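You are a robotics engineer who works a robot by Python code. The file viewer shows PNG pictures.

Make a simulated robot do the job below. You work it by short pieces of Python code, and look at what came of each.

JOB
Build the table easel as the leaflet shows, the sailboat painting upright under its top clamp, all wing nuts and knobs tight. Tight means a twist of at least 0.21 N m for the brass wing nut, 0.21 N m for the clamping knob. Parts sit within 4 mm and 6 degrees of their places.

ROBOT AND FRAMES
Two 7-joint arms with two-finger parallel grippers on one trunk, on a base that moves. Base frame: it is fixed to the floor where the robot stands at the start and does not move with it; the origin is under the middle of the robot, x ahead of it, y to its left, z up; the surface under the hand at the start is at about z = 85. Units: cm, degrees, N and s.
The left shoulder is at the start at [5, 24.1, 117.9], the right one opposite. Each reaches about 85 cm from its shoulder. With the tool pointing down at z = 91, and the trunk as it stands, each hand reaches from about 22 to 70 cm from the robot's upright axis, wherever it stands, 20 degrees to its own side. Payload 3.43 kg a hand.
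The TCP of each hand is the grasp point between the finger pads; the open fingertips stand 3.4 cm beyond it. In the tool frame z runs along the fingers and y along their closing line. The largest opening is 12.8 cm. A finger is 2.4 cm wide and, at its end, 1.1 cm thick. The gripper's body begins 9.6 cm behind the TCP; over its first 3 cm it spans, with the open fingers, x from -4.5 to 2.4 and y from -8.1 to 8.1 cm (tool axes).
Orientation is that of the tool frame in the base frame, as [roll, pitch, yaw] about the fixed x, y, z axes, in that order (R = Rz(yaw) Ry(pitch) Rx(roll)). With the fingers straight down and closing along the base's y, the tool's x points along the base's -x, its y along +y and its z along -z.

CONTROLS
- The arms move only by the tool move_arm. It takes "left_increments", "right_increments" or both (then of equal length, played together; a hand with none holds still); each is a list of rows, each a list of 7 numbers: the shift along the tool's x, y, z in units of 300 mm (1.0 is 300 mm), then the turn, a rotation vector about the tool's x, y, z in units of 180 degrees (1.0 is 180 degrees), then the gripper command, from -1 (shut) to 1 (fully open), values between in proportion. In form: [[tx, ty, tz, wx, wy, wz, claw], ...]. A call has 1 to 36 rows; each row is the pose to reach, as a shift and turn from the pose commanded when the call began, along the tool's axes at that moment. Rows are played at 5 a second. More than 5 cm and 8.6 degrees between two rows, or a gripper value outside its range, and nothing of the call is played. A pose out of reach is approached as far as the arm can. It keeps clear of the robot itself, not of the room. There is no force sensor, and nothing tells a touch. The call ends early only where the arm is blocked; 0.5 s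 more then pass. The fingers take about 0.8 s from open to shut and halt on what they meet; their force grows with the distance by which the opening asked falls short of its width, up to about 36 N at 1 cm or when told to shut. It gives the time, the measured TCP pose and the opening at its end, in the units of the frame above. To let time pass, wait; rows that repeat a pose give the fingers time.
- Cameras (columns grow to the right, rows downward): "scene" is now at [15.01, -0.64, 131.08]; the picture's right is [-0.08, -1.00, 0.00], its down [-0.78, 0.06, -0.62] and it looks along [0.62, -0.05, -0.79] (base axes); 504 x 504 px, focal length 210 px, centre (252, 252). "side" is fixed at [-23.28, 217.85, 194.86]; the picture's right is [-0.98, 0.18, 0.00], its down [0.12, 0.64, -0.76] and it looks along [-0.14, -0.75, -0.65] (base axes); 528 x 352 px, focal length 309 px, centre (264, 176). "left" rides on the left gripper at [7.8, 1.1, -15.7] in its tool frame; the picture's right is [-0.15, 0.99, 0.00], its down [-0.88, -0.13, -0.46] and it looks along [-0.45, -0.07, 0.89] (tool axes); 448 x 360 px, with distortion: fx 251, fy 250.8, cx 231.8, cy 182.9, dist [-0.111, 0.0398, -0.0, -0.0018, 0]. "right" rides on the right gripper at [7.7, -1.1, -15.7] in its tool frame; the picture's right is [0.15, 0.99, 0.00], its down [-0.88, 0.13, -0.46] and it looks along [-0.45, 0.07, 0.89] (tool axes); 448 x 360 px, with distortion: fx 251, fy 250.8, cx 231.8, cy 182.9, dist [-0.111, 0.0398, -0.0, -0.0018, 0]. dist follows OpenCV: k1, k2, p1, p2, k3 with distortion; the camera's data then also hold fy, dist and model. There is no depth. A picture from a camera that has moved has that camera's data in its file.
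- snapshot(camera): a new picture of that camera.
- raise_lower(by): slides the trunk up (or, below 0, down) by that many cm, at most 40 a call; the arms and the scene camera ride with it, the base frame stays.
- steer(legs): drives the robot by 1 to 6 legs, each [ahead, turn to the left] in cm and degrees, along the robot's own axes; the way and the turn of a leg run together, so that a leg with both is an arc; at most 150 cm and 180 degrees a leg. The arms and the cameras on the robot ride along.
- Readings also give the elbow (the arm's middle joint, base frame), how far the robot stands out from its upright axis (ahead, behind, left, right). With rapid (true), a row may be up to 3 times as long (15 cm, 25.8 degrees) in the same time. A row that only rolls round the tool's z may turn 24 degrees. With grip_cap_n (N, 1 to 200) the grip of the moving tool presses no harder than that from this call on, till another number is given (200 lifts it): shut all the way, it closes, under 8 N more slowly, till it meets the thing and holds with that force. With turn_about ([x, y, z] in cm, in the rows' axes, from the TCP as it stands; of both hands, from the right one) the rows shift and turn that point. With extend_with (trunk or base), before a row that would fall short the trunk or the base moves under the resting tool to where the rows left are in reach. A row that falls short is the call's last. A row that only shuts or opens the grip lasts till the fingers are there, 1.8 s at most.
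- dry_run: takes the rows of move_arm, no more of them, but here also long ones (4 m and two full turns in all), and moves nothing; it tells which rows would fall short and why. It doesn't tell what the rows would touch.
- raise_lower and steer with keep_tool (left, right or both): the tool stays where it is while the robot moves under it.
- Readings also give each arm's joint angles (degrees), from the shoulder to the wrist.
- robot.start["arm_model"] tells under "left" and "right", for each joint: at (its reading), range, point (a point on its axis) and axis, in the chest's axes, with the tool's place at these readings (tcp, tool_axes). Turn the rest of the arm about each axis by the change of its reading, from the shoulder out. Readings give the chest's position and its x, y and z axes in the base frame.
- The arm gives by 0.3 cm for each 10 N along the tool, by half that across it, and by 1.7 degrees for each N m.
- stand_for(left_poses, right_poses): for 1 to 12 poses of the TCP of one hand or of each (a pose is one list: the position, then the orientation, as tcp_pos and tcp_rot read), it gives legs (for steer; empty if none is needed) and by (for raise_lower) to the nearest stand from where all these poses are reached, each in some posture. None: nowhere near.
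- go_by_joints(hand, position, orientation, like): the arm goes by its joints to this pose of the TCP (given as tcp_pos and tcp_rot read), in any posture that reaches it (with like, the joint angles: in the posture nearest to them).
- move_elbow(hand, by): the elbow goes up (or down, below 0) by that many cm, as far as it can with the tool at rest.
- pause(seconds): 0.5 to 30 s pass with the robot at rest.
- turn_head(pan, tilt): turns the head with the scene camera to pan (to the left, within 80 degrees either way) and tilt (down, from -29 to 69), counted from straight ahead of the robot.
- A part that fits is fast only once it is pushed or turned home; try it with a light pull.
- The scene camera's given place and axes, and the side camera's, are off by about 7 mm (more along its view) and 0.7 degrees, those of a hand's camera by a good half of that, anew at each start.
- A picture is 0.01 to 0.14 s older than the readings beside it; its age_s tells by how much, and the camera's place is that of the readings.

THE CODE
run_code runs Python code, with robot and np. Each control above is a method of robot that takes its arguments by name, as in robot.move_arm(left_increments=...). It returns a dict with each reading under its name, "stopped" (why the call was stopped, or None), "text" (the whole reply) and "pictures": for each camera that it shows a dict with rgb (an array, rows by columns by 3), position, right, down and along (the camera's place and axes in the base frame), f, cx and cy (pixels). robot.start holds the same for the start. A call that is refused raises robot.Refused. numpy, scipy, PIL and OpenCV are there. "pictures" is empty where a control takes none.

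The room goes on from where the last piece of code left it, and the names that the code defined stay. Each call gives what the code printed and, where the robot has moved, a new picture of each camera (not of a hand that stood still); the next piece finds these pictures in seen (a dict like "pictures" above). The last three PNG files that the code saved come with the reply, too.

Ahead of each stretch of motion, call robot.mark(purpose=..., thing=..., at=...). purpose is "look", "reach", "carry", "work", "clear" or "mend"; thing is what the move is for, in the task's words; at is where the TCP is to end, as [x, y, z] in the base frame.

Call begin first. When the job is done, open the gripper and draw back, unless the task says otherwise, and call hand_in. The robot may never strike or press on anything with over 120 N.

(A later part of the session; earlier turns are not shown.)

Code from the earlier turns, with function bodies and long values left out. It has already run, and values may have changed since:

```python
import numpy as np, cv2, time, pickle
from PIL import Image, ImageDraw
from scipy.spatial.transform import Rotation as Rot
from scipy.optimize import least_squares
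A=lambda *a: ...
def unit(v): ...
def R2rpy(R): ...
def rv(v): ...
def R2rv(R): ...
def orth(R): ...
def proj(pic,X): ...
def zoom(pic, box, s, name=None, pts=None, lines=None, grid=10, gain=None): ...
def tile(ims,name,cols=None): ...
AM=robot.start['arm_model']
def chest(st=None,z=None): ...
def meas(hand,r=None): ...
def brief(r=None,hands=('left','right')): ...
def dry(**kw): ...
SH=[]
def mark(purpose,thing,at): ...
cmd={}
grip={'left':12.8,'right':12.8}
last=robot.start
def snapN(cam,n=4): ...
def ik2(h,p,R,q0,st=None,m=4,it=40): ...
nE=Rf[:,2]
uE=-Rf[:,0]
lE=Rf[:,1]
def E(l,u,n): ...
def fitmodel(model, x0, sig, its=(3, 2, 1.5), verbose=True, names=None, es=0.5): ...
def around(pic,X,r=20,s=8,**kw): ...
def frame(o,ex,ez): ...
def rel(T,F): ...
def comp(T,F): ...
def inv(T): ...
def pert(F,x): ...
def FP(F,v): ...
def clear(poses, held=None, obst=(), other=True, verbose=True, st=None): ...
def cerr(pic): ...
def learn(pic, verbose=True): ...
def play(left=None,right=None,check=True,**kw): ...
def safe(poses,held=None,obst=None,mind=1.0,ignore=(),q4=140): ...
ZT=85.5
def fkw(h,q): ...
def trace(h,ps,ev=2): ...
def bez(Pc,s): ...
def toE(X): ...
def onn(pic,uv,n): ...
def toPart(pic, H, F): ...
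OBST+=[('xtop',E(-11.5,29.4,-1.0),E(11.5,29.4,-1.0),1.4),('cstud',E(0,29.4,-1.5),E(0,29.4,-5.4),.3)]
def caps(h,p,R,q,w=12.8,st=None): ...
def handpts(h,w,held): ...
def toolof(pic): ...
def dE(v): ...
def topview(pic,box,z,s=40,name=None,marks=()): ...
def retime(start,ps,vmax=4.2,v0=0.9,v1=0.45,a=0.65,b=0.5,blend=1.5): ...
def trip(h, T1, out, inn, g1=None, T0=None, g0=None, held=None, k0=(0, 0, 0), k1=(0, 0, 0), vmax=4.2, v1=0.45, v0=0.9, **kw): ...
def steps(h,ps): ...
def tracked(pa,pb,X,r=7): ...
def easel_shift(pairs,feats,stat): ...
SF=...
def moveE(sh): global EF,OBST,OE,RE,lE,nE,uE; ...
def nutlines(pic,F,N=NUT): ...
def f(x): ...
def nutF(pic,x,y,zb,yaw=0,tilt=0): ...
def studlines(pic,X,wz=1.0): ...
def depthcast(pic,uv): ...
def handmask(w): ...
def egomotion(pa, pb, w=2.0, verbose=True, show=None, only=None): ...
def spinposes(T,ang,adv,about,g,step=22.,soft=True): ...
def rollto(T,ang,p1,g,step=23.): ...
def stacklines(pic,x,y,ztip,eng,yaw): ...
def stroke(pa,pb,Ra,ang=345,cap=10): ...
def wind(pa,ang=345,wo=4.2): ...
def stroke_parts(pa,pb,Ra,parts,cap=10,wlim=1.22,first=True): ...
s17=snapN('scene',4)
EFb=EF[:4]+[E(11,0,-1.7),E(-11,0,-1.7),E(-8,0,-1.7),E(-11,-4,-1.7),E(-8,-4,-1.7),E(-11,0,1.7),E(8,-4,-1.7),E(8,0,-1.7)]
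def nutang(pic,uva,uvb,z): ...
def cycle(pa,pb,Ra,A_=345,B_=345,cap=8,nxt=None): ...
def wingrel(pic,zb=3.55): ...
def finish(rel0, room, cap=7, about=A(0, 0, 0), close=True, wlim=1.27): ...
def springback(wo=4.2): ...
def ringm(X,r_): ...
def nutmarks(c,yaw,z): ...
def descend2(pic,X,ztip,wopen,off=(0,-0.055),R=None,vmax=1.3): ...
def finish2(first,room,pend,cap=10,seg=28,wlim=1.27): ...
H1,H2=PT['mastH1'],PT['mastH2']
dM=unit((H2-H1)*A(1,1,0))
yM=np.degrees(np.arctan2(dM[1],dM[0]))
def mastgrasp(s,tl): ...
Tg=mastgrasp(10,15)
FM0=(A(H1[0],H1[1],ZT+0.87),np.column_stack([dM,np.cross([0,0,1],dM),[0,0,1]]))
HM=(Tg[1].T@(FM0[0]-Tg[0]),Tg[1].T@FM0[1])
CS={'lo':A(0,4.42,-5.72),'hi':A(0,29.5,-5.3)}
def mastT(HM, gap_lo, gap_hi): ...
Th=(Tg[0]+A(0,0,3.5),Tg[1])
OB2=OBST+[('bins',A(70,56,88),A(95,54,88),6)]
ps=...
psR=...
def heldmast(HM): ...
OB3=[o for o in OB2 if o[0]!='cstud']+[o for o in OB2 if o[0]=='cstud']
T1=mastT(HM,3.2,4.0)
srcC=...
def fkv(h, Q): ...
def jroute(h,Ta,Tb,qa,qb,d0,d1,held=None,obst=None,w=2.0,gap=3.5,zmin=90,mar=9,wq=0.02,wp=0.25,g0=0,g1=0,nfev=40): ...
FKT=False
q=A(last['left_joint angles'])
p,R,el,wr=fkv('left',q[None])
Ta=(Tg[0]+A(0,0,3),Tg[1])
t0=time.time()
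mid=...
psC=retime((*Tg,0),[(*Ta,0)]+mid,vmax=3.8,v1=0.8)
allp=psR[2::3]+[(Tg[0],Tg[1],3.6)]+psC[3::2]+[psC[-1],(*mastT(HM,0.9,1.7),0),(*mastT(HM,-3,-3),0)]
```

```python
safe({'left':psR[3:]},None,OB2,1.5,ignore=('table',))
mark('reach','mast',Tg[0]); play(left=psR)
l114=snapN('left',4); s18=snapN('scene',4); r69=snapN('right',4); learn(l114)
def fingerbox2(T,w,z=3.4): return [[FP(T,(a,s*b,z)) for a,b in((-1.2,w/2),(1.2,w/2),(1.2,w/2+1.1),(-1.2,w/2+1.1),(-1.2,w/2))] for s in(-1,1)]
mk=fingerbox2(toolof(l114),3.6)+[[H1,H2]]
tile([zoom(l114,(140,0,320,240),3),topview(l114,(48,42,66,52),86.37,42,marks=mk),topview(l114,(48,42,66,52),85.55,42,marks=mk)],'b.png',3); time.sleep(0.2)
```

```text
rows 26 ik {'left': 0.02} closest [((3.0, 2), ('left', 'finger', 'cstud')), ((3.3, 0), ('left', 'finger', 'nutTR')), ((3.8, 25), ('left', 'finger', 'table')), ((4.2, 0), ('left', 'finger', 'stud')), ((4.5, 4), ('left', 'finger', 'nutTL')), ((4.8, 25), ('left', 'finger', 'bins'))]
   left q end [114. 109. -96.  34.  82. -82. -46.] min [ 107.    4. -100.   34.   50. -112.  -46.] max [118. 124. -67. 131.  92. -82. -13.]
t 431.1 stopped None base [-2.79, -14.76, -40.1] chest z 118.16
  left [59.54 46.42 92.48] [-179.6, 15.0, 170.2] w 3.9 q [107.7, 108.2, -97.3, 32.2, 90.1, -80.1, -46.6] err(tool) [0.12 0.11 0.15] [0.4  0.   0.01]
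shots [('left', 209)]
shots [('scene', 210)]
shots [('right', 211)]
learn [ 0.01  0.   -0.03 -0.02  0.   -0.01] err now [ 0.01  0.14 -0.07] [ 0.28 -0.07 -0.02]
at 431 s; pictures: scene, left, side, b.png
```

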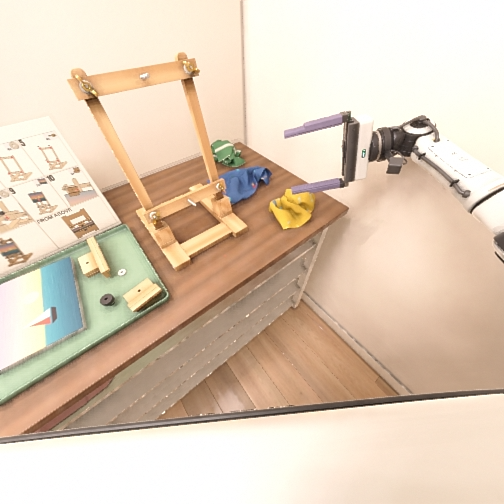

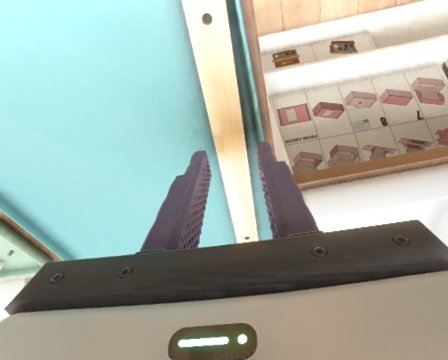

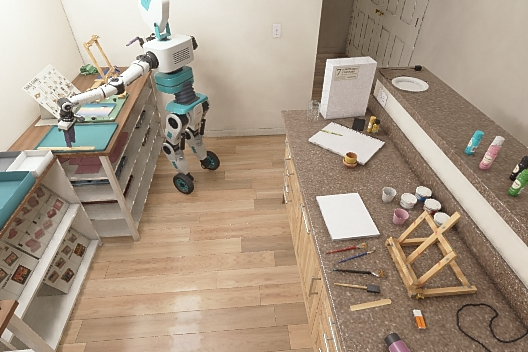

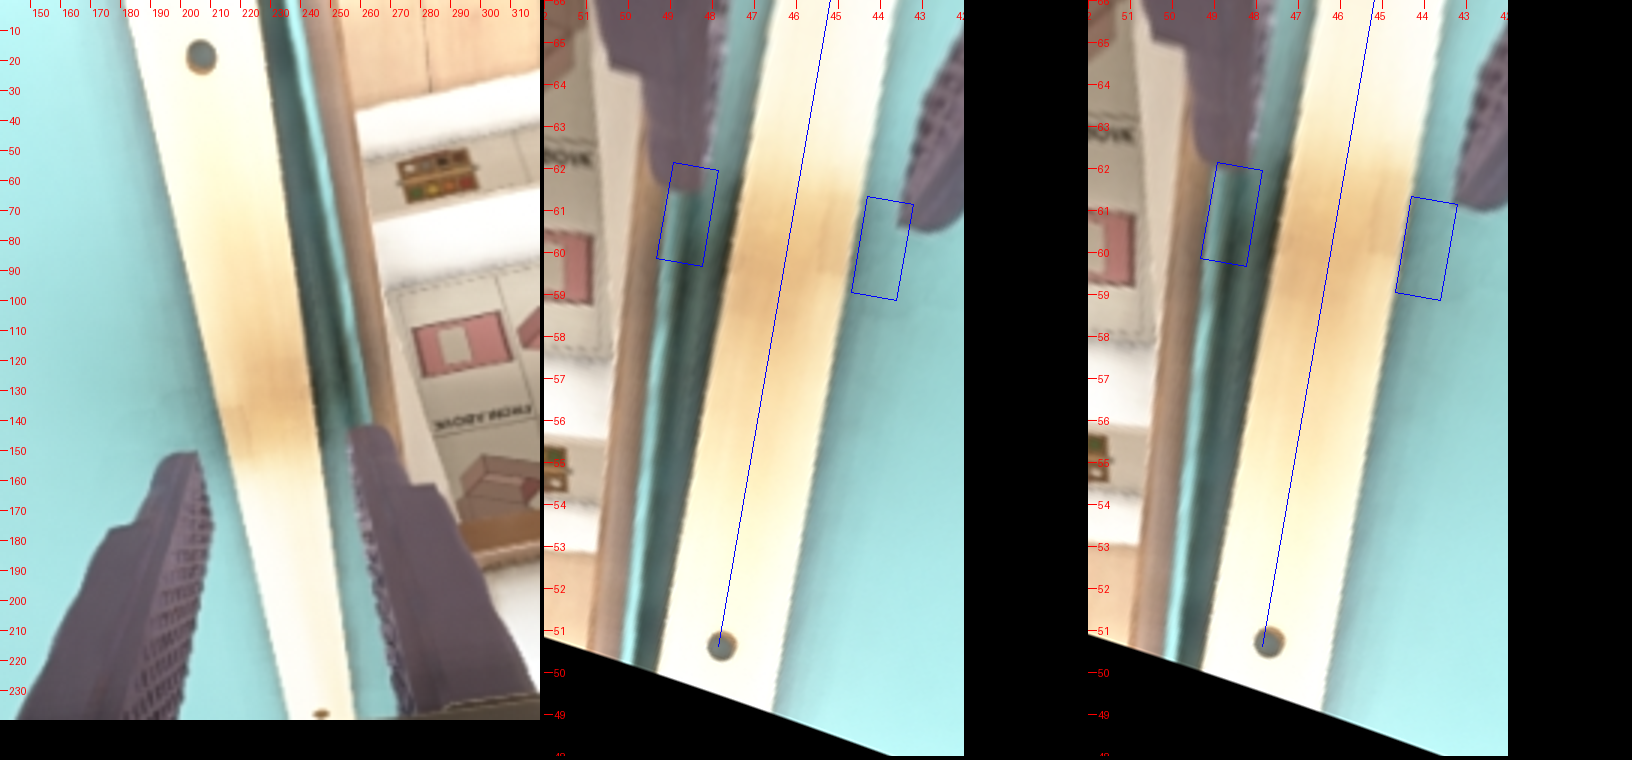

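```python
lM=np.cross([0,0,1],dM)
def strip(pic,z,s0=-3,s1=28,y0=-2.5,y1=4.5,k=30):
    ss=s1-(np.arange(int((s1-s0)*k))+.5)/k; yy=y1-(np.arange(int((y1-y0)*k*2))+.5)/k/2
    X=A(H1[0],H1[1],z)+ss[:,None,None]*dM+yy[None,:,None]*lM; uv=proj(pic,X.reshape(-1,3)).reshape(len(ss),len(yy),2)-0.5
    rgb=cv2.remap(pic['rgb'],uv[...,0].astype(np.float32),uv[...,1].astype(np.float32),cv2.INTER_CUBIC); im=Image.fromarray(rgb); d=ImageDraw.Draw(im)
    for s in range(s0,s1,2): d.text((2,(s1-s)*k-5),str(s),fill='red')
    for y in np.arange(np.ceil(y0),y1,0.5): d.line([((y1-y)*k*2,0),((y1-y)*k*2,900 if y in(1.5,2.5,3) else 10)],fill='red'); d.text(((y1-y)*k*2+2,10),'%g'%y,fill='red')
    return im
tile([strip(l114,86.37),strip(l114,86.9),strip(SH[64],86.9),strip(SH[13],86.9)],'a.png',4); print(l114['position']); time.sleep(0.2)
for s,tl in((12,20),(13,22),(14,25),(15,28),(16,30)):
    T=mastgrasp(s,tl); print(s,tl,ik2('left',T[0],T[1],A(last['left_joint angles']),m=4,it=100)[:2])
```

```text
[ 48.51  49.68 105.94]
12 20 (array([ 117.09,  109.37, -108.99,   31.78,   94.56,  -72.44,  -48.5 ]), 0.01)
13 22 (array([ 118.86,  109.13, -110.05,   31.02,   95.48,  -71.06,  -49.34]), 0.02)
14 25 (array([ 120.49,  110.06, -110.24,   31.74,   96.33,  -69.1 ,  -50.14]), 0.02)
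15 28 (array([ 122.42,  110.81, -110.72,   32.02,   97.31,  -67.19,  -51.29]), 0.01)
16 30 (array([ 124.7 ,  110.42, -112.21,   30.8 ,   98.42,  -65.85,  -52.6 ]), 0.01)
at 431 s; pictures: a.png
```

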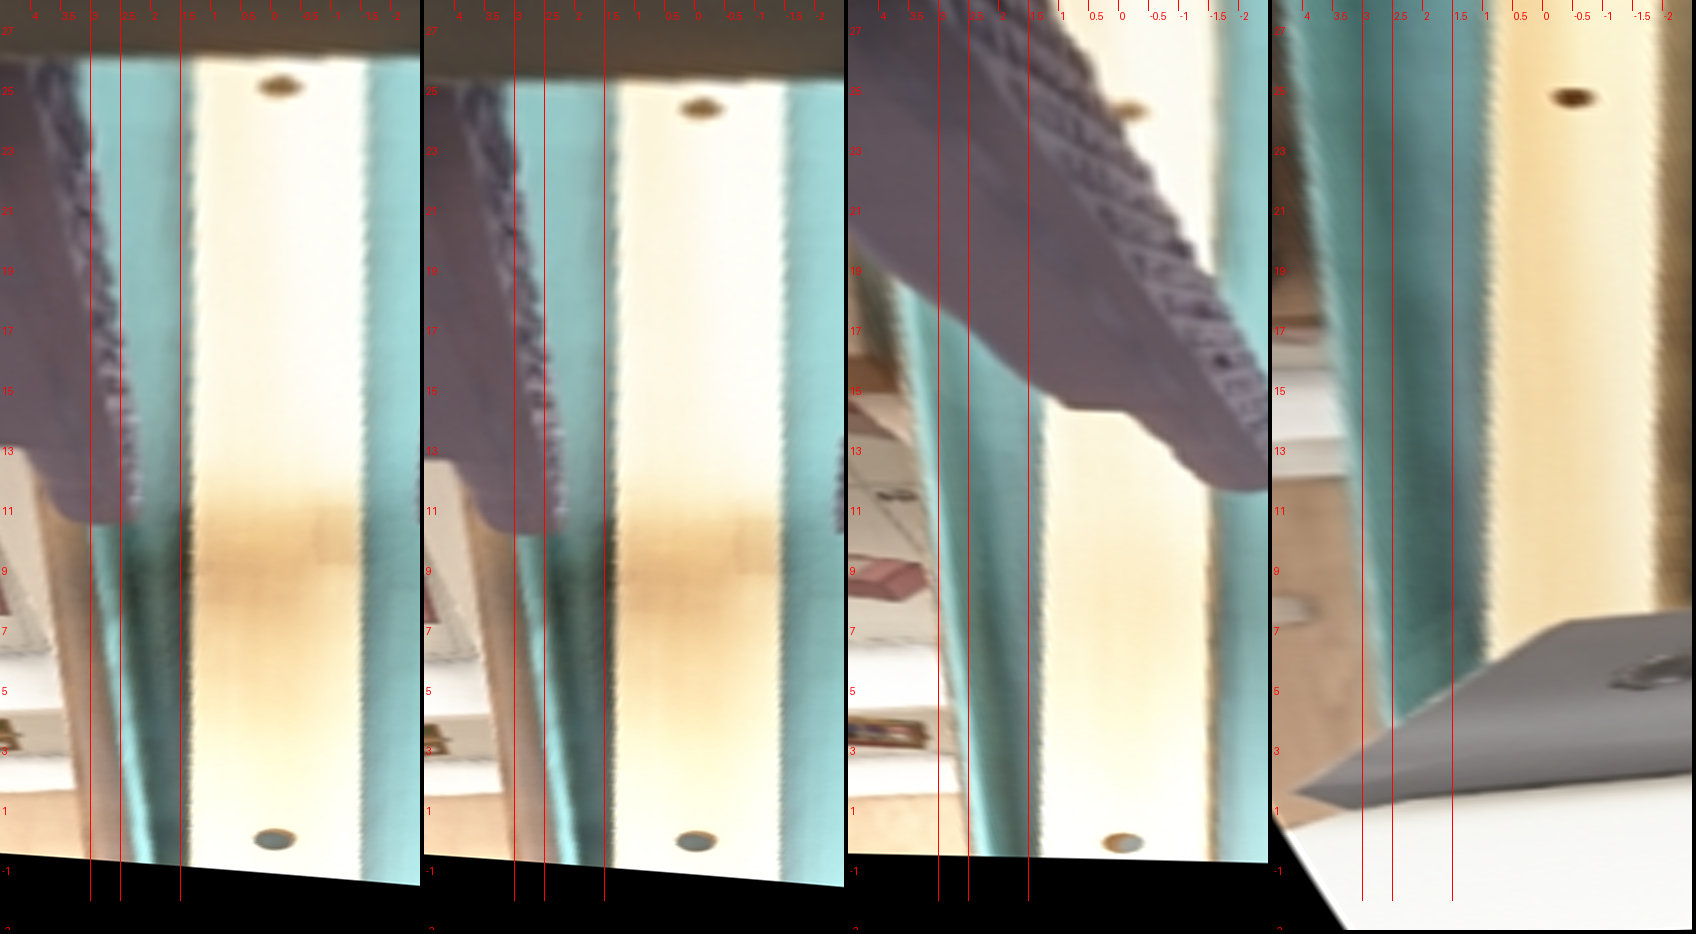

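```python
T=toolof(l114); tipnow=FP(T,(0,-0.055,3.4)); tipcmd=FP(cmd['left'],(0,0,3.4)); el_=(tipnow-tipcmd)@lM; print('lateral now',(tipnow-H1)@lM,'err',el_)
def mg(s,tl,lat,dz=0):
    p,R=mastgrasp(s,tl); return p+lM*(lat-el_)+A(0,0,dz),R
W=[(*mg(14.3,25,-0.33,2.2),3.9),(*mg(14.3,25,-0.36,0.15),3.9)]
ps1=retime((*cmd['left'],3.9),W,vmax=1.8,blend=1.0); print(len(ps1),dry(left=ps1)); trace('left',ps1,2)
mark('reach','mast',Tg[0]); play(left=ps1)
l115=snapN('left',3); print(cerr(l115))
tile([zoom(l115,(170,90,310,220),6),strip(l115,86.37,s0=6,s1=27,k=30)],'a.png',2); time.sleep(0.2)
```

```text
lateral now 0.06783447566540897 err 0.06398197198330581
7 every row is in reach
   0 [60. 46. 92.] 0.01 [109. 109. -98.  34.  91. -79. -46.] [ 30.  29. 115.]
   2 [62. 46. 92.] 0.0 [ 114.  110. -102.   35.   93.  -74.  -46.] [ 30.  29. 114.]
   4 [63. 45. 90.] 0.01 [ 118.  111. -107.   35.   95.  -70.  -48.] [ 30.  28. 113.]
   6 [63. 45. 89.] 0.01 [ 120.  111. -110.   34.   95.  -69.  -49.] [ 30.  28. 113.]
t 433.0 stopped None base [-2.79, -14.76, -40.1] chest z 118.16
  left [63.24 45.34 89.25] [-180.0, 24.8, 170.2] w 3.9 q [120.7, 109.8, -110.1, 32.4, 95.6, -69.4, -49.2] err(tool) [0.01 0.1  0.05] [0.   0.2  0.01]
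shots [('left', 212)]
(array([0.21, 0.14, 0.09]), array([-0.13,  0.18,  0.05]))
at 433 s; pictures: scene, left, side, a.png
```

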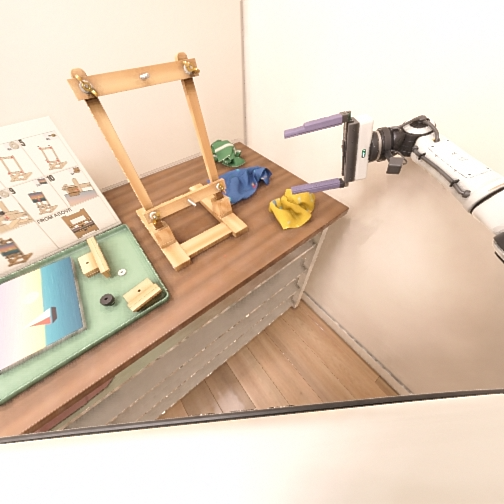

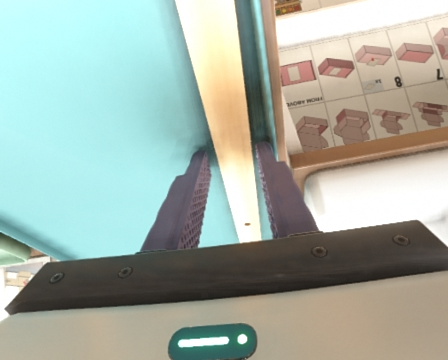

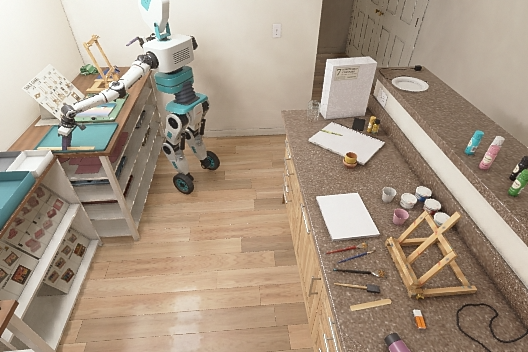

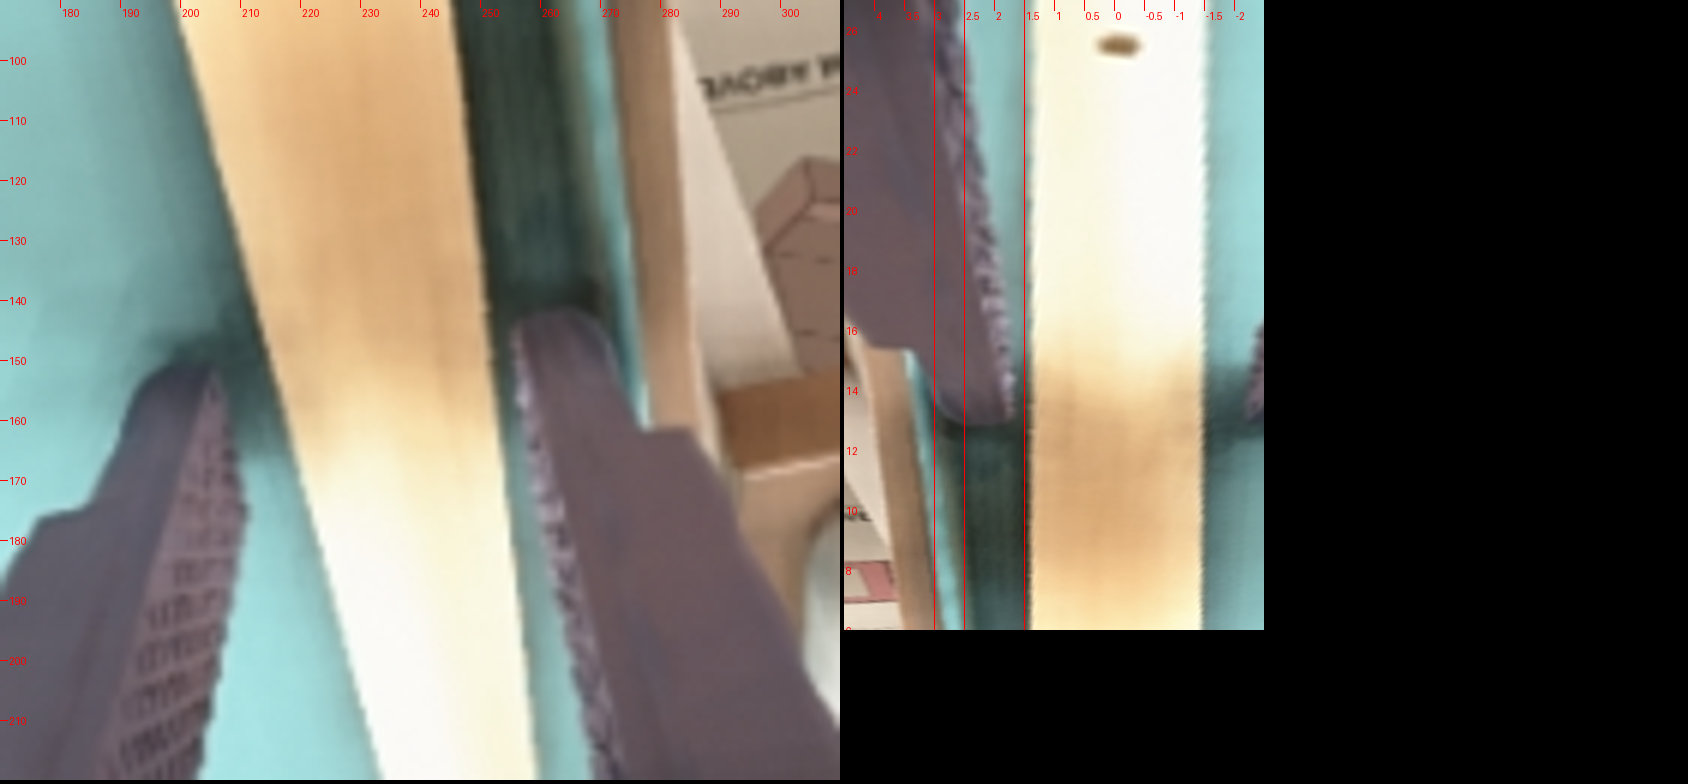

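```python
ps=[(*mg(14.3,25,-0.75,0.15),3.9),(*mg(14.2,25,-1.2,0.15),3.9),(*mg(13.6,23.5,-1.1,0.15),3.9),(*mg(12.2,20,-0.95,0.14),3.9),(*mg(10.8,17,-0.92,0.12),3.9),(*mg(10.2,15.5,-0.88,0.05),3.9),(*mg(10,15,-0.8,0.0),3.7)]
Tg=ps[-1][:2]; mark('reach','mast',Tg[0]); play(left=ps+[(*Tg,0)],grip_cap_n=200)
l116=snapN('left',4); print(cerr(l116))
tile([zoom(l116,(160,0,310,245),4),strip(l116,86.37,y0=-3,y1=4)],'a.png',2); time.sleep(0.2)
```

```text
t 435.1 stopped None base [-2.8, -14.76, -40.1] chest z 118.17
  left [59.33 45.48 88.99] [179.9, 15.1, 170.2] w 2.67 q [112.4, 111.4, -106.3, 37.9, 91.7, -75.4, -43.7] err(tool) [0.16 0.02 0.13] [-0.1  -0.1   0.01]
shots [('left', 213)]
(array([-0.13, -0.04,  0.03]), array([-0.15, -0.23,  0.15]))
at 435 s; pictures: scene, left, side, a.png
```

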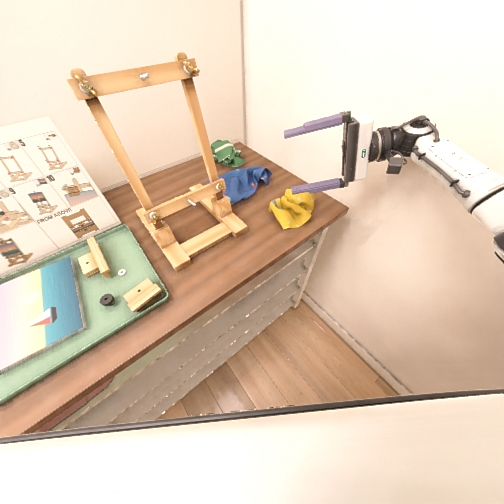

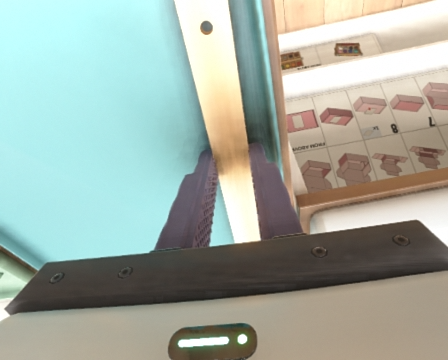

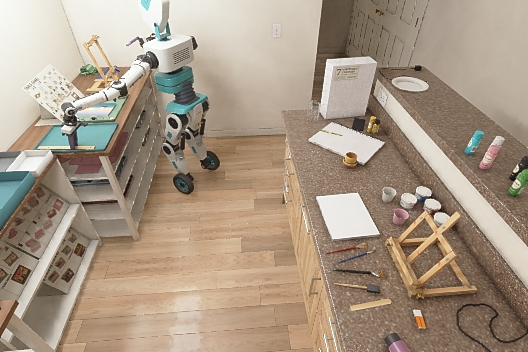

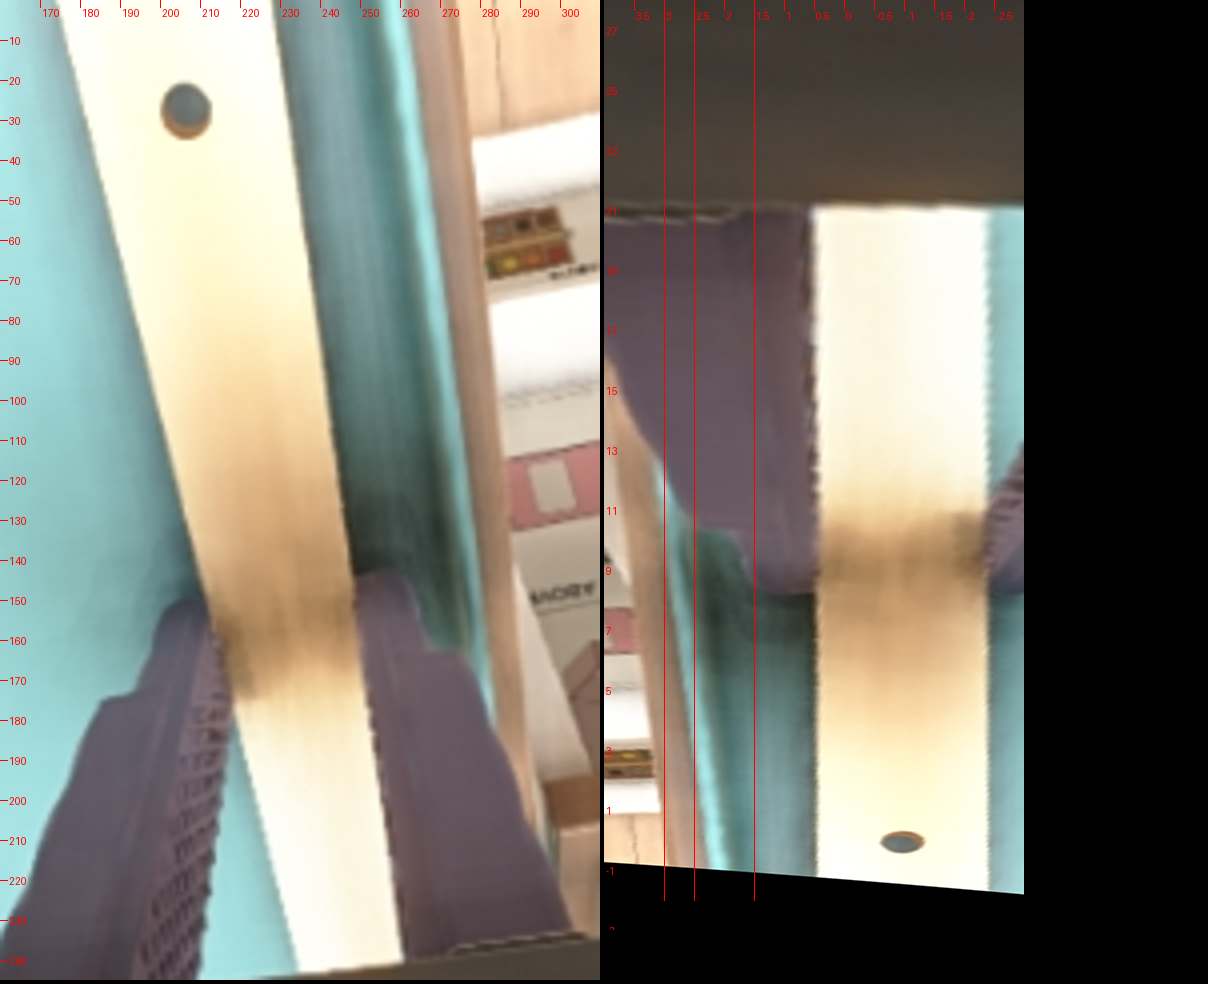

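```python
def mastedges(pic,F,w,uvh,sg=0.2):
    M=[('p',pic,F[0],uvh,sg)]
    for sy in(-1,1):
        for a,b in((-0.8,4),(4,7.8),(13,20)):
            if a>12 and sy>0: continue
            M.append(('e',pic,FP(F,(a,sy*w/2,0)),FP(F,(b,sy*w/2,0)),dict(n=8)))
    return M
def m_mast(x):
    F=(A(x[0],x[1],ZT+0.87+x[4]),rv([0,0,x[2]])); return mastedges(l116,F,x[3],(206.4,27.6))
x0=np.r_[(H1-0.95*lM)[:2],yM,2.8,0]; x=fitmodel(m_mast,x0,[1,1,1,0.1,0.03],names='x y yaw w dz'.split())
F=(A(x[0],x[1],ZT+0.87+x[4]),rv([0,0,x[2]])); T=toolof(l116); HM=(T[1].T@(F[0]-T[0]),T[1].T@F[1]); WM=x[3]; print(HM[0],R2rpy(HM[1]))
sh3=easel_shift([(s17,s18)],EFb,SF)
for nm,X in(('lo',E(*CS['lo'])),('hi',E(*CS['hi']))): print(nm,proj(s18,X),proj(r69,X))
tile([around(p_,E(*CS[k]),14,16,lines=[proj(p_,np.array([E(*CS[k]),E(*CS[k])+3.8*nE]))]) for k in('lo','hi') for p_ in(s18,r69)],'a.png',4); time.sleep(0.2)
```

```text
fit x=50.36(0.01) y=46.90(0.01) yaw=-9.75(0.07) w=2.82(0.01) dz=0.00(0.03)
  res 213p:0.0,-0.0 213e:-0.0 213e:0.1 213e:0.0 213e:0.1 213e:-0.0
[ 9.51 -0.08  0.33] [179.85 -15.23 179.86]
shift [0.12 0.03 0.21] n [(0, 7, 11)] rms 0.13
lo [195.03 204.58] [224.73  58.38]
hi [147.16  74.8 ] [379.16  95.95]
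at 435 s; pictures: a.png
```

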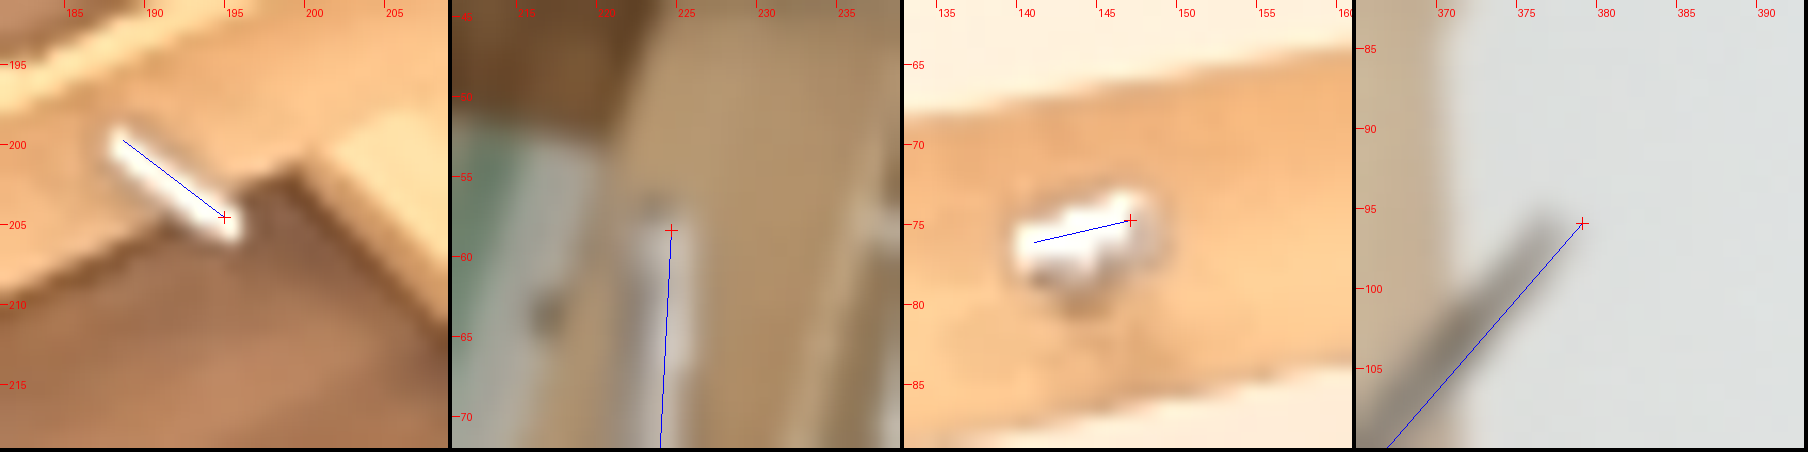

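```python
import inspect,types
out=[]
for k,v in list(globals().items()):
    if isinstance(v,types.FunctionType):
        try: out.append(k+str(inspect.signature(v)))
        except Exception as e: out.append(k)
print('; '.join(out)[:5900])
```

```text
crop(pic, box, s, name); least_squares(fun, x0, jac='2-point', bounds=(-inf, inf), method='trf', ftol=1e-08, xtol=1e-08, gtol=1e-08, x_scale=None, loss='linear', f_scale=1.0, diff_step=None, tr_solver=None, tr_options=None, jac_sparsity=None, max_nfev=None, verbose=0, args=(), kwargs=None, callback=None, workers=None); A(*a); unit(v); rpy2R(r); R2rpy(R); rv(v); R2rv(R); axesR(z, x); orth(R); camR(pic); Kd(pic); proj(pic, X); ray(pic, uv); onplane(pic, uv, p0, n); onz(pic, uv, z); tri(obs); zoom(pic, box, s, name=None, pts=None, lines=None, grid=10, gain=None); tile(ims, name, cols=None); b(x, y); fk(hand, q, full=False); chest(st=None, z=None); ik(hand, p, R, q0=None, st=None, w=0.002); meas(hand, r=None); g2c(wd); upd(r); sync(*hands); brief(r=None, hands=('left', 'right')); slerp(R0, R1, s); dense(start, wps, blend=3.0); profile(T, v, n=None); plan(hand, wps, v=4.0, blend=3.0, n=None, start=None); torows(hand, poses, start=None); dry(**kw); play(left=None, right=None, check=True, **kw); go(hand, wps, v=4.0, blend=3.0, **kw); setgrip(hand, wd, **kw); snap(*cams); mark(purpose, thing, at); vcam(hand, p, R); front(tilt=15, roll=0, yaw=None); down(yaw=0); lf(u, v); simview(p, R); fromcam(hand, c, R); track(hand, poses, st=None, q=None, every=3); rect(pic, u0, u1, v0, v1, W); snapN(cam, n=4); warp(pic, O, U, V, W, H); fingermask(hand); gray(pic); blob(pic, uv, r=3, dark=True, ch=None, it=4); rawpose(pic); applycal(pic, c, e=None); recal(pic); BA(obs, sp=0.03, sr=0.05, extra=None, verbose=True, scene_sp=0.05); add(name, pic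, uv, sg=0.3); rod(a, t); fkj(h, q); ik2(h, p, R, q0, st=None, m=4, it=40); reach(h, p, R, st); E(l, u, n); edgepts(pic, a, b, n=12, w=2.5, pol=0, ch=None, thr=2, trim=0.08); fitmodel(model, x0, sig, its=(3, 2, 1.5), verbose=True, names=None, es=0.5); overlay(pic, M, box=None, s=None, name=None, pad=12, size=900, **kw); around(pic, X, r=20, s=8, **kw); rebuild(**kw); leafmatch(pic, mask=None, thr=0.85); bar(x, L); m_u1(x); mount(h); toolof(pic); tp(pic, v); m_u2(x); f(x); m_u1b(x); frame(o, ex, ez); rel(T, F); comp(T, F); inv(T); pert(F, x); FP(F, v); m_held(pic, H, far=8); uprightF(l, u, n=0); drive(legs, **kw); autoadd(pic, names, r, off=(0, 0), sg=0.3, dark=True, show=None); extra(X, cal); baseF(x); base_edges(x); m_base(x, VB_=None); setE(x); segd(a, b, c, d); caps(h, p, R, q, w=12.8, st=None); clear(poses, held=None, obst=(), other=True, verbose=True, st=None); cerr(pic); allbase(pic, x=None, keys=None); barM(pic, F, L=8); m_up(x, F0, pl, pr, top=True, lo=0); resync(pic); shifted(pic, du, dv); m_rel(x, pl, pr, side, FU, keysl, keysr); ov2(pic, M, box, s); nudge(hand, d, v=0.6, dR=None, g=None, **kw); depth(pic, side); flow(a, b, box); tiltgrasp(d, tl); learn(pic, verbose=True); comp_err(pic, T, k=1.0); m_u2b(x); _play(left=None, right=None, show=True, **kw); margin(h, q); swivel(h, p, R, st=None, q0=None); xbarTool(u, tl, n=-1.0, l=0); safe(poses, held=None, obst=None, mind=1.0, ignore=(), q4=140); barpose(h1, h2); circ(pic, c, ex, ey, r, a0=0, a1=360, n=12, **o); m_xA(x); m_xheld(pic, H, half=9.52, w=1.39, r=0.37, far=True); xbarF(u, n, l=0); studs(us=(4.4, 29.4)); ikc(h, T, q0, n=14, T0=None); fkw(h, q); jarc(h, T0, T1, q0=None, q1=None, g0=None, g1=None, n=4, lift=0, push=None); trace(h, ps, ev=2); comb(N, k, *, exact=False, repetition=False); bez(Pc, s); handpts(h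, w, held); route(h, T1, d0=(0, 0, 0), d1=(0, 0, 0), held=None, obst=None, g1=None, flip=False, gap=3.5, zmin=89.5, T0=None, g0=None, v=4.2, other=True, w=None, q6max=101, dmin=27.5); toE(X); onn(pic, uv, n); toPart(pic, H, F); ring(pic, c, ex, ey, r); patchmatch(pa, pb, C, ex, ey, hw=2.0, res=0.05, srch=0.5); m_xB(x); m_x2(x); onl(pic, uv, l); postures(h, p, R, st, nsw=24); nutT(l, u, n, roll=90); bestm(h, T, st, seed); armlines(pic, h, r=4.5, a=(-4.5, 4.5), w=None); pickT(xy, yaw, z); m_w(x); pick(pic, Tg, wopen, v=1.8, cap=None); inhand(pic, uv, z); sqT(lun, roll=90, off=(0, 0, 3.4)); offset(pic, uvs, ns, uvw, zw); dE(v); topview(pic, box, z, s=40, name=None, marks=()); fingerbox(xy, yaw, w); retime(start, ps, vmax=4.2, v0=0.9, v1=0.45, a=0.65, b=0.5, blend=1.5); trip(h, T1, out, inn, g1=None, T0=None, g0=None, held=None, k0=(0, 0, 0), k1=(0, 0, 0), vmax=4.2, v1=0.45, v0=0.9, **kw); steps(h, ps); carry_to_stud(name, wh, thing, gap=3.2, up=4.5, k0=(0, 2, 5), k1=None, roll=90, tip=None, run=True, **kw); rel2(pl, uvl_part, uvl_stud, pr, uvr_part, uvr_stud); slide(h, lat, n1, n2, v=0.45); release_plan(Tg, wopen=2.9, ease=0.2, out=2.2, inn=4.5, k0=None, k1=(0, 0, 6), g1=None, **kw); shift(pa, pb, uv, r=8); wmodel(pic, x); descend(pic, xy, ztip, wopen, R=None, vmax=1.5, close=0, **kw); tracked(pa, pb, X, r=7); easel_shift(pairs, feats, stat); moveE(sh); nutlines(pic, F, N={'r': 0.6, 'h': 0.85, 't': 0.15, 'prof': [(0.55, 0.15), (np.float64(1.6429659158680834), np.float64(1.1949653022416724)), (np.float64(1.462075495849674), np.float64(1.8016999219803247)), (np.float64(0.8485749377153448), np.float64(1.746797129325578)), (0.55, 0.85)]}); nutF(pic, x, y, zb, yaw=0, tilt=0); studlines(pic, X, wz=1.0); depthcast(pic, uv); handmask(w); egomotion(pa, pb, w=2.0, verbose=True, show=None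, only=None); spinposes(T, ang, adv, about, g, step=22.0, soft=True); rollto(T, ang, p1, g, step=23.0); stacklines(pic, x, y, ztip, eng, yaw); stroke(pa, pb, Ra, ang=345, cap=10); wind(pa, ang=345, wo=4.2); stroke_parts(pa, pb, Ra, parts, cap=10, wlim=1.22, first=True); nutang(pic, uva, uvb, z); wingrel(pic, zb=3.55); cycle(pa, pb, Ra, A_=345, B_=345, cap=8, nxt=None); finish(rel0, room, cap=7, about=array([0., 0., 0.]), close=True, wlim=1.27); springback(wo=4.2); ringm(X, r_); nutmarks(c, yaw, z); descend2(pic, X, ztip, wopen, off=(0, -0.055), R=None, vmax=1.3); finish2(first, room, pend, cap=10, seg=28, wlim=1.27); mastgrasp(s, tl); mastT(HM, gap_lo, gap_hi); heldmast(HM); fkv(h, Q); jroute(h, Ta, Tb, qa, qb, d0, d1, held=None, obst=No
at 435 s; pictures: none, as the robot has not moved
```

```python
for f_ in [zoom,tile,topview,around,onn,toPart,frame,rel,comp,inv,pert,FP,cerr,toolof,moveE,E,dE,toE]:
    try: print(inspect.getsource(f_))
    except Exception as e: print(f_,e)
a=snapN('scene',4); b_=snapN('left',4); c_=snapN('right',4)
tile([zoom(a,(0,0,504,504),2,grid=0)],'a.png'); tile([zoom(b_,(0,0,448,360),2,grid=0),zoom(c_,(0,0,448,360),2,grid=0)],'b.png',2); time.sleep(0.3)
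```

```text
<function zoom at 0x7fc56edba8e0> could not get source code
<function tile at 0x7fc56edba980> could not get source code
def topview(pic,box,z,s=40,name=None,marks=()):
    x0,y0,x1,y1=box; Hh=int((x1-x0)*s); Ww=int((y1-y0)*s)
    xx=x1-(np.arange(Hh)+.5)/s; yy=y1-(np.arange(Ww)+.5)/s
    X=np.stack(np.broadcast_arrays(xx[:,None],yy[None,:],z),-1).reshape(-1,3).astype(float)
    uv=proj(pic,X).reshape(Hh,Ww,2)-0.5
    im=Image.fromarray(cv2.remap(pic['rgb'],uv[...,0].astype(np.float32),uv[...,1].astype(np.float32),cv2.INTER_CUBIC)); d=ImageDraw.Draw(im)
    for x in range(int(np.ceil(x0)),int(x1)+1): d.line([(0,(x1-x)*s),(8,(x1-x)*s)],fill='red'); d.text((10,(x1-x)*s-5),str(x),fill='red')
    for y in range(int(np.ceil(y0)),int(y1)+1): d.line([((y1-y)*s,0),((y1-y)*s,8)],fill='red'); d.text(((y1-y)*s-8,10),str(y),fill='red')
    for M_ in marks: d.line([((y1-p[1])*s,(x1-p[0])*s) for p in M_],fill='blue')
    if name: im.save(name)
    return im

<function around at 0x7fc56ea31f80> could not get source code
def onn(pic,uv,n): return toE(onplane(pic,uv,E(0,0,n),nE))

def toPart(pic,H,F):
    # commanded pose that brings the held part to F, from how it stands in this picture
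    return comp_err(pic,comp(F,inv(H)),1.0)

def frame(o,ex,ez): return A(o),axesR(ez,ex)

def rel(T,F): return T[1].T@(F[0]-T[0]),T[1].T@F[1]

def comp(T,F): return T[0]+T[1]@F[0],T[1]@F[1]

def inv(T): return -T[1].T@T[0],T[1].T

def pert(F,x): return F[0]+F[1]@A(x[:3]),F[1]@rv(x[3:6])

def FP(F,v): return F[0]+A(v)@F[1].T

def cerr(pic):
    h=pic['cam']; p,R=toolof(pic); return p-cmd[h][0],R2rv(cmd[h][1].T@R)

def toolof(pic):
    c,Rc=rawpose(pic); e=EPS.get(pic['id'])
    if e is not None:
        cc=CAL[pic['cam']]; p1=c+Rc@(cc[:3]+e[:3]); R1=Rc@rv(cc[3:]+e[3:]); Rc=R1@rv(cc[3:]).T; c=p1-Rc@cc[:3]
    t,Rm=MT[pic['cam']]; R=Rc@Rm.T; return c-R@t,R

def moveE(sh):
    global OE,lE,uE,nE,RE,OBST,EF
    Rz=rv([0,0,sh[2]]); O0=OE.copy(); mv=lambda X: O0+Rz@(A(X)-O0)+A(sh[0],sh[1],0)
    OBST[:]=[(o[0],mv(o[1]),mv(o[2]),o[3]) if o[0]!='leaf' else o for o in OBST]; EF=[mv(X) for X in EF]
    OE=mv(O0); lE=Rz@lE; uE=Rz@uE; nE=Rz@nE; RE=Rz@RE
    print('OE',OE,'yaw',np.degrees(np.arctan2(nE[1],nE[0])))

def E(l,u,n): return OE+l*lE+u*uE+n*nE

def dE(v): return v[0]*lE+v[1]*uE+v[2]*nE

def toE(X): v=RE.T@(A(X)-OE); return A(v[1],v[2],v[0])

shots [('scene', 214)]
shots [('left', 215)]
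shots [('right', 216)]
at 435 s; pictures: a.png, b.png
```

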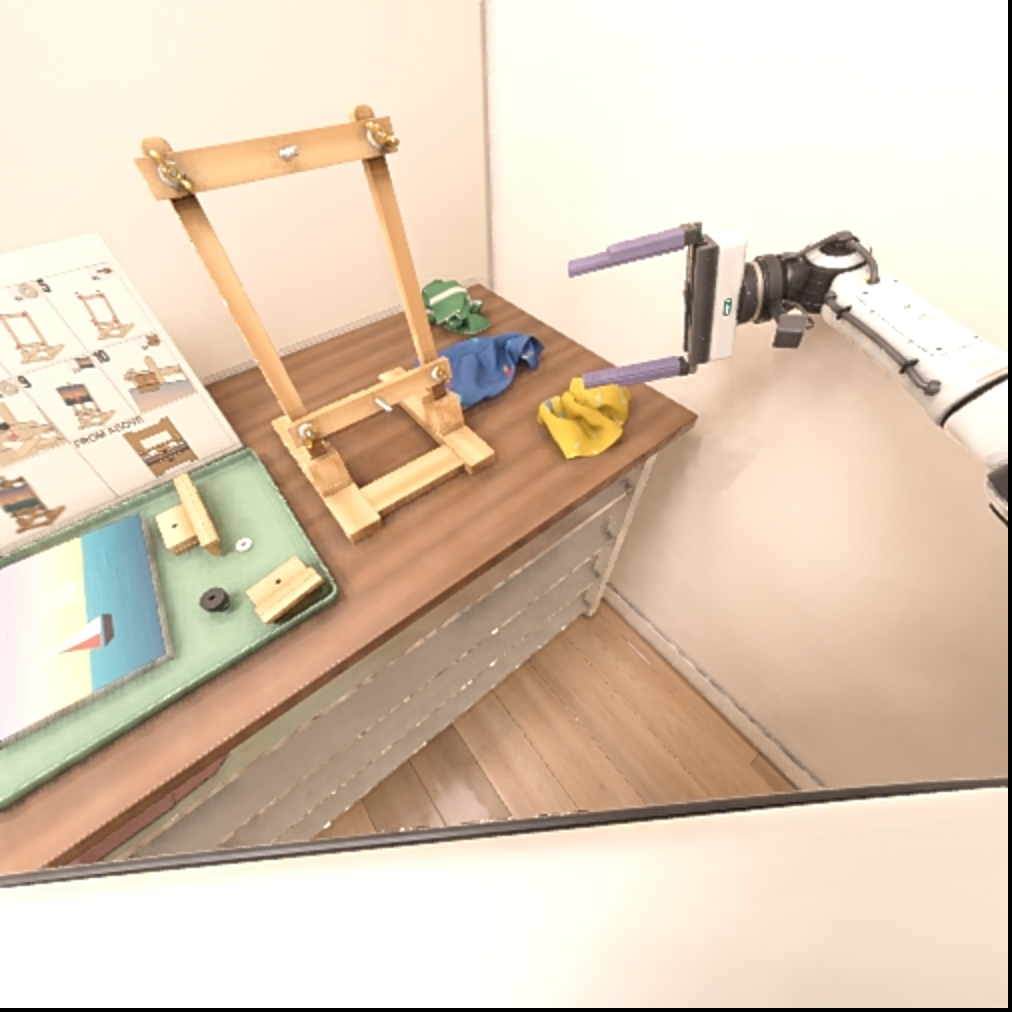

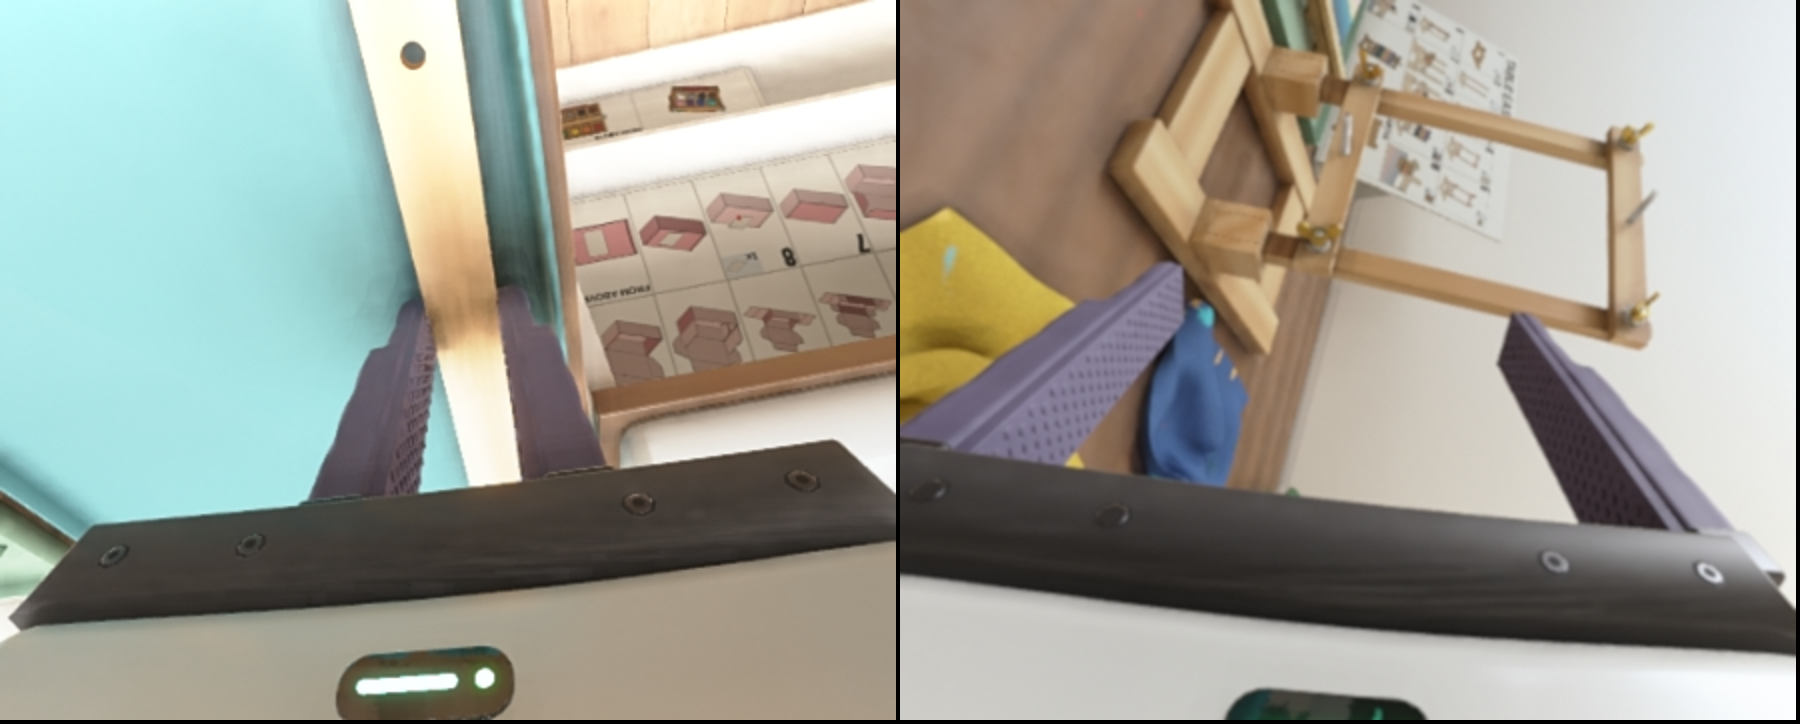

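```python
s19,l117,r70=a,b_,c_
print(cmd['left'][0],grip); brief()
print('HM',HM[0],R2rv(HM[1]))
T1=mastT(HM,3.2,4.0); Ta=(cmd['left'][0]+A(0,0,3),cmd['left'][1]); q_now=A(last['left_joint angles'])
mid=jroute('left',Ta,T1,q_now,A(118,-19,-139,99,58,-110,149),(-1,-2,3),-2*nE+1*lE,held=heldmast(HM),obst=OB2,w=2.8,zmin=91)
psC=retime((*cmd['left'],0),[(*Ta,0)]+mid,vmax=3.8,v1=0.8)
print(len(psC),steps('left',psC),T1[0])
w=clear({'left':psC},{'left':heldmast(HM)},OB2)
trace('left',psC,3)
print(dry(left=psC))
for i in range(0,len(psC),2):
    F=comp(psC[i][:2],HM); print(i,FP(F,(-2,0,0)).round(0),FP(F,(31.4,0,0)).round(0))
```

```text
[59.45 45.44 89.15] {'left': 0, 'right': np.float64(12.8)}
t 435.1 stopped None base [-2.8, -14.76, -40.1] chest z 118.17
  left [59.33 45.48 88.99] [179.9, 15.1, 170.2] w 2.67 q [112.4, 111.4, -106.3, 37.9, 91.7, -75.4, -43.7] err(tool) [0.16 0.02 0.13] [-0.1  -0.1   0.01]
  right [ 34.32 -66.52 104.91] [104.1, -6.7, 132.1] w 12.78 q [68.0, 37.2, -56.5, 51.8, -41.3, 76.7, -165.5] err(tool) [ 0.07  0.1  -0.13] [-0.06 -0.2  -0.01]
HM [ 9.51 -0.08  0.33] [  -0.23 -164.77   -0.24]
jroute cost 1103 length 109 q mid [ 119.   67. -111.  103.   73.  -97.   61.]
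33 (np.float64(3.786923825893596), np.float64(6.885529520528409)) [ 44.14 -42.7  107.74]
rows 33 ik {'left': 0.01} closest [((-1.8, 26), ('left', 'held', 'xtop')), ((-1.6, 11), ('left', 'held', 'leaf')), ((-1.3, 25), ('left', 'held', 'uprL')), ((-0.0, 0), ('left', 'held', 'table')), ((0.1, 28), ('left', 'held', 'cstud')), ((1.2, 0), ('left', 'finger', 'table'))]
   left q end [ 115.  -16. -137.   99.   54. -113.  146.] min [ 101.  -16. -137.   38.   54. -113.  -44.] max [117. 112. -89. 110.  91. -77. 146.]
   0 [59. 45. 90.] 0.0 [ 111.  111. -104.   38.   91.  -77.  -44.] [ 29.  29. 114.]
   3 [61. 41. 94.] 0.0 [105. 112. -94.  50.  89. -82. -30.] [ 29.  29. 116.]
   6 [65. 31. 98.] 0.0 [103. 108. -91.  66.  85. -85.  -6.] [ 30.  28. 116.]
   9 [ 68.  20. 100.] 0.0 [101. 101. -90.  80.  80. -88.  15.] [ 33.  27. 117.]
   12 [ 68.   9. 102.] 0.0 [101.  91. -89.  91.  76. -93.  32.] [ 38.  24. 118.]
   15 [ 67.  -2. 104.] 0.0 [101.  79. -89.  99.  71. -98.  48.] [ 42.  19. 120.]
   18 [ 63. -13. 106.] 0.01 [ 101.   63.  -90.  105.   66. -106.   64.] [ 46.  11. 121.]
   21 [ 57. -23. 107.] 0.0 [ 105.   43.  -98.  109.   62. -113.   83.] [ 47.   1. 124.]
   24 [ 50. -31. 107.] 0.01 [ 113.   18. -115.  109.   63. -113.  108.] [ 43. -11. 129.]
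   27 [ 45. -38. 107.] 0.01 [ 116.   -3. -126.  106.   62. -113.  130.] [ 36. -20. 131.]
   30 [ 44. -42. 108.] 0.0 [ 116.  -15. -135.  101.   56. -113.  145.] [ 32. -24. 130.]
   32 [ 44. -43. 108.] 0.01 [ 115.  -16. -137.   99.   54. -113.  146.] [ 31. -24. 129.]
every row is in reach
0 [48. 47. 87.] [81. 42. 87.]
2 [49. 46. 90.] [82. 40. 90.]
4 [52. 38. 93.] [85. 35. 93.]
6 [54. 31. 95.] [88. 29. 94.]
8 [56. 24. 97.] [89. 22. 96.]
10 [57. 17. 98.] [90. 15. 98.]
12 [57. 10. 99.] [ 91.   7. 100.]
14 [ 57.   3. 100.] [ 90.  -1. 102.]
16 [ 55.  -4. 101.] [ 88.  -9. 104.]
18 [ 53. -10. 101.] [ 85. -16. 107.]
20 [ 50. -16. 101.] [ 81. -24. 111.]
22 [ 47. -22. 100.] [ 75. -31. 115.]
24 [ 44. -28.  98.] [ 68. -37. 120.]
26 [ 43. -33.  97.] [ 61. -41. 124.]
28 [ 43. -37.  96.] [ 55. -43. 127.]
30 [ 44. -41.  96.] [ 51. -43. 129.]
32 [ 45. -43.  96.] [ 51. -43. 129.]
at 435 s; pictures: scene, side
```

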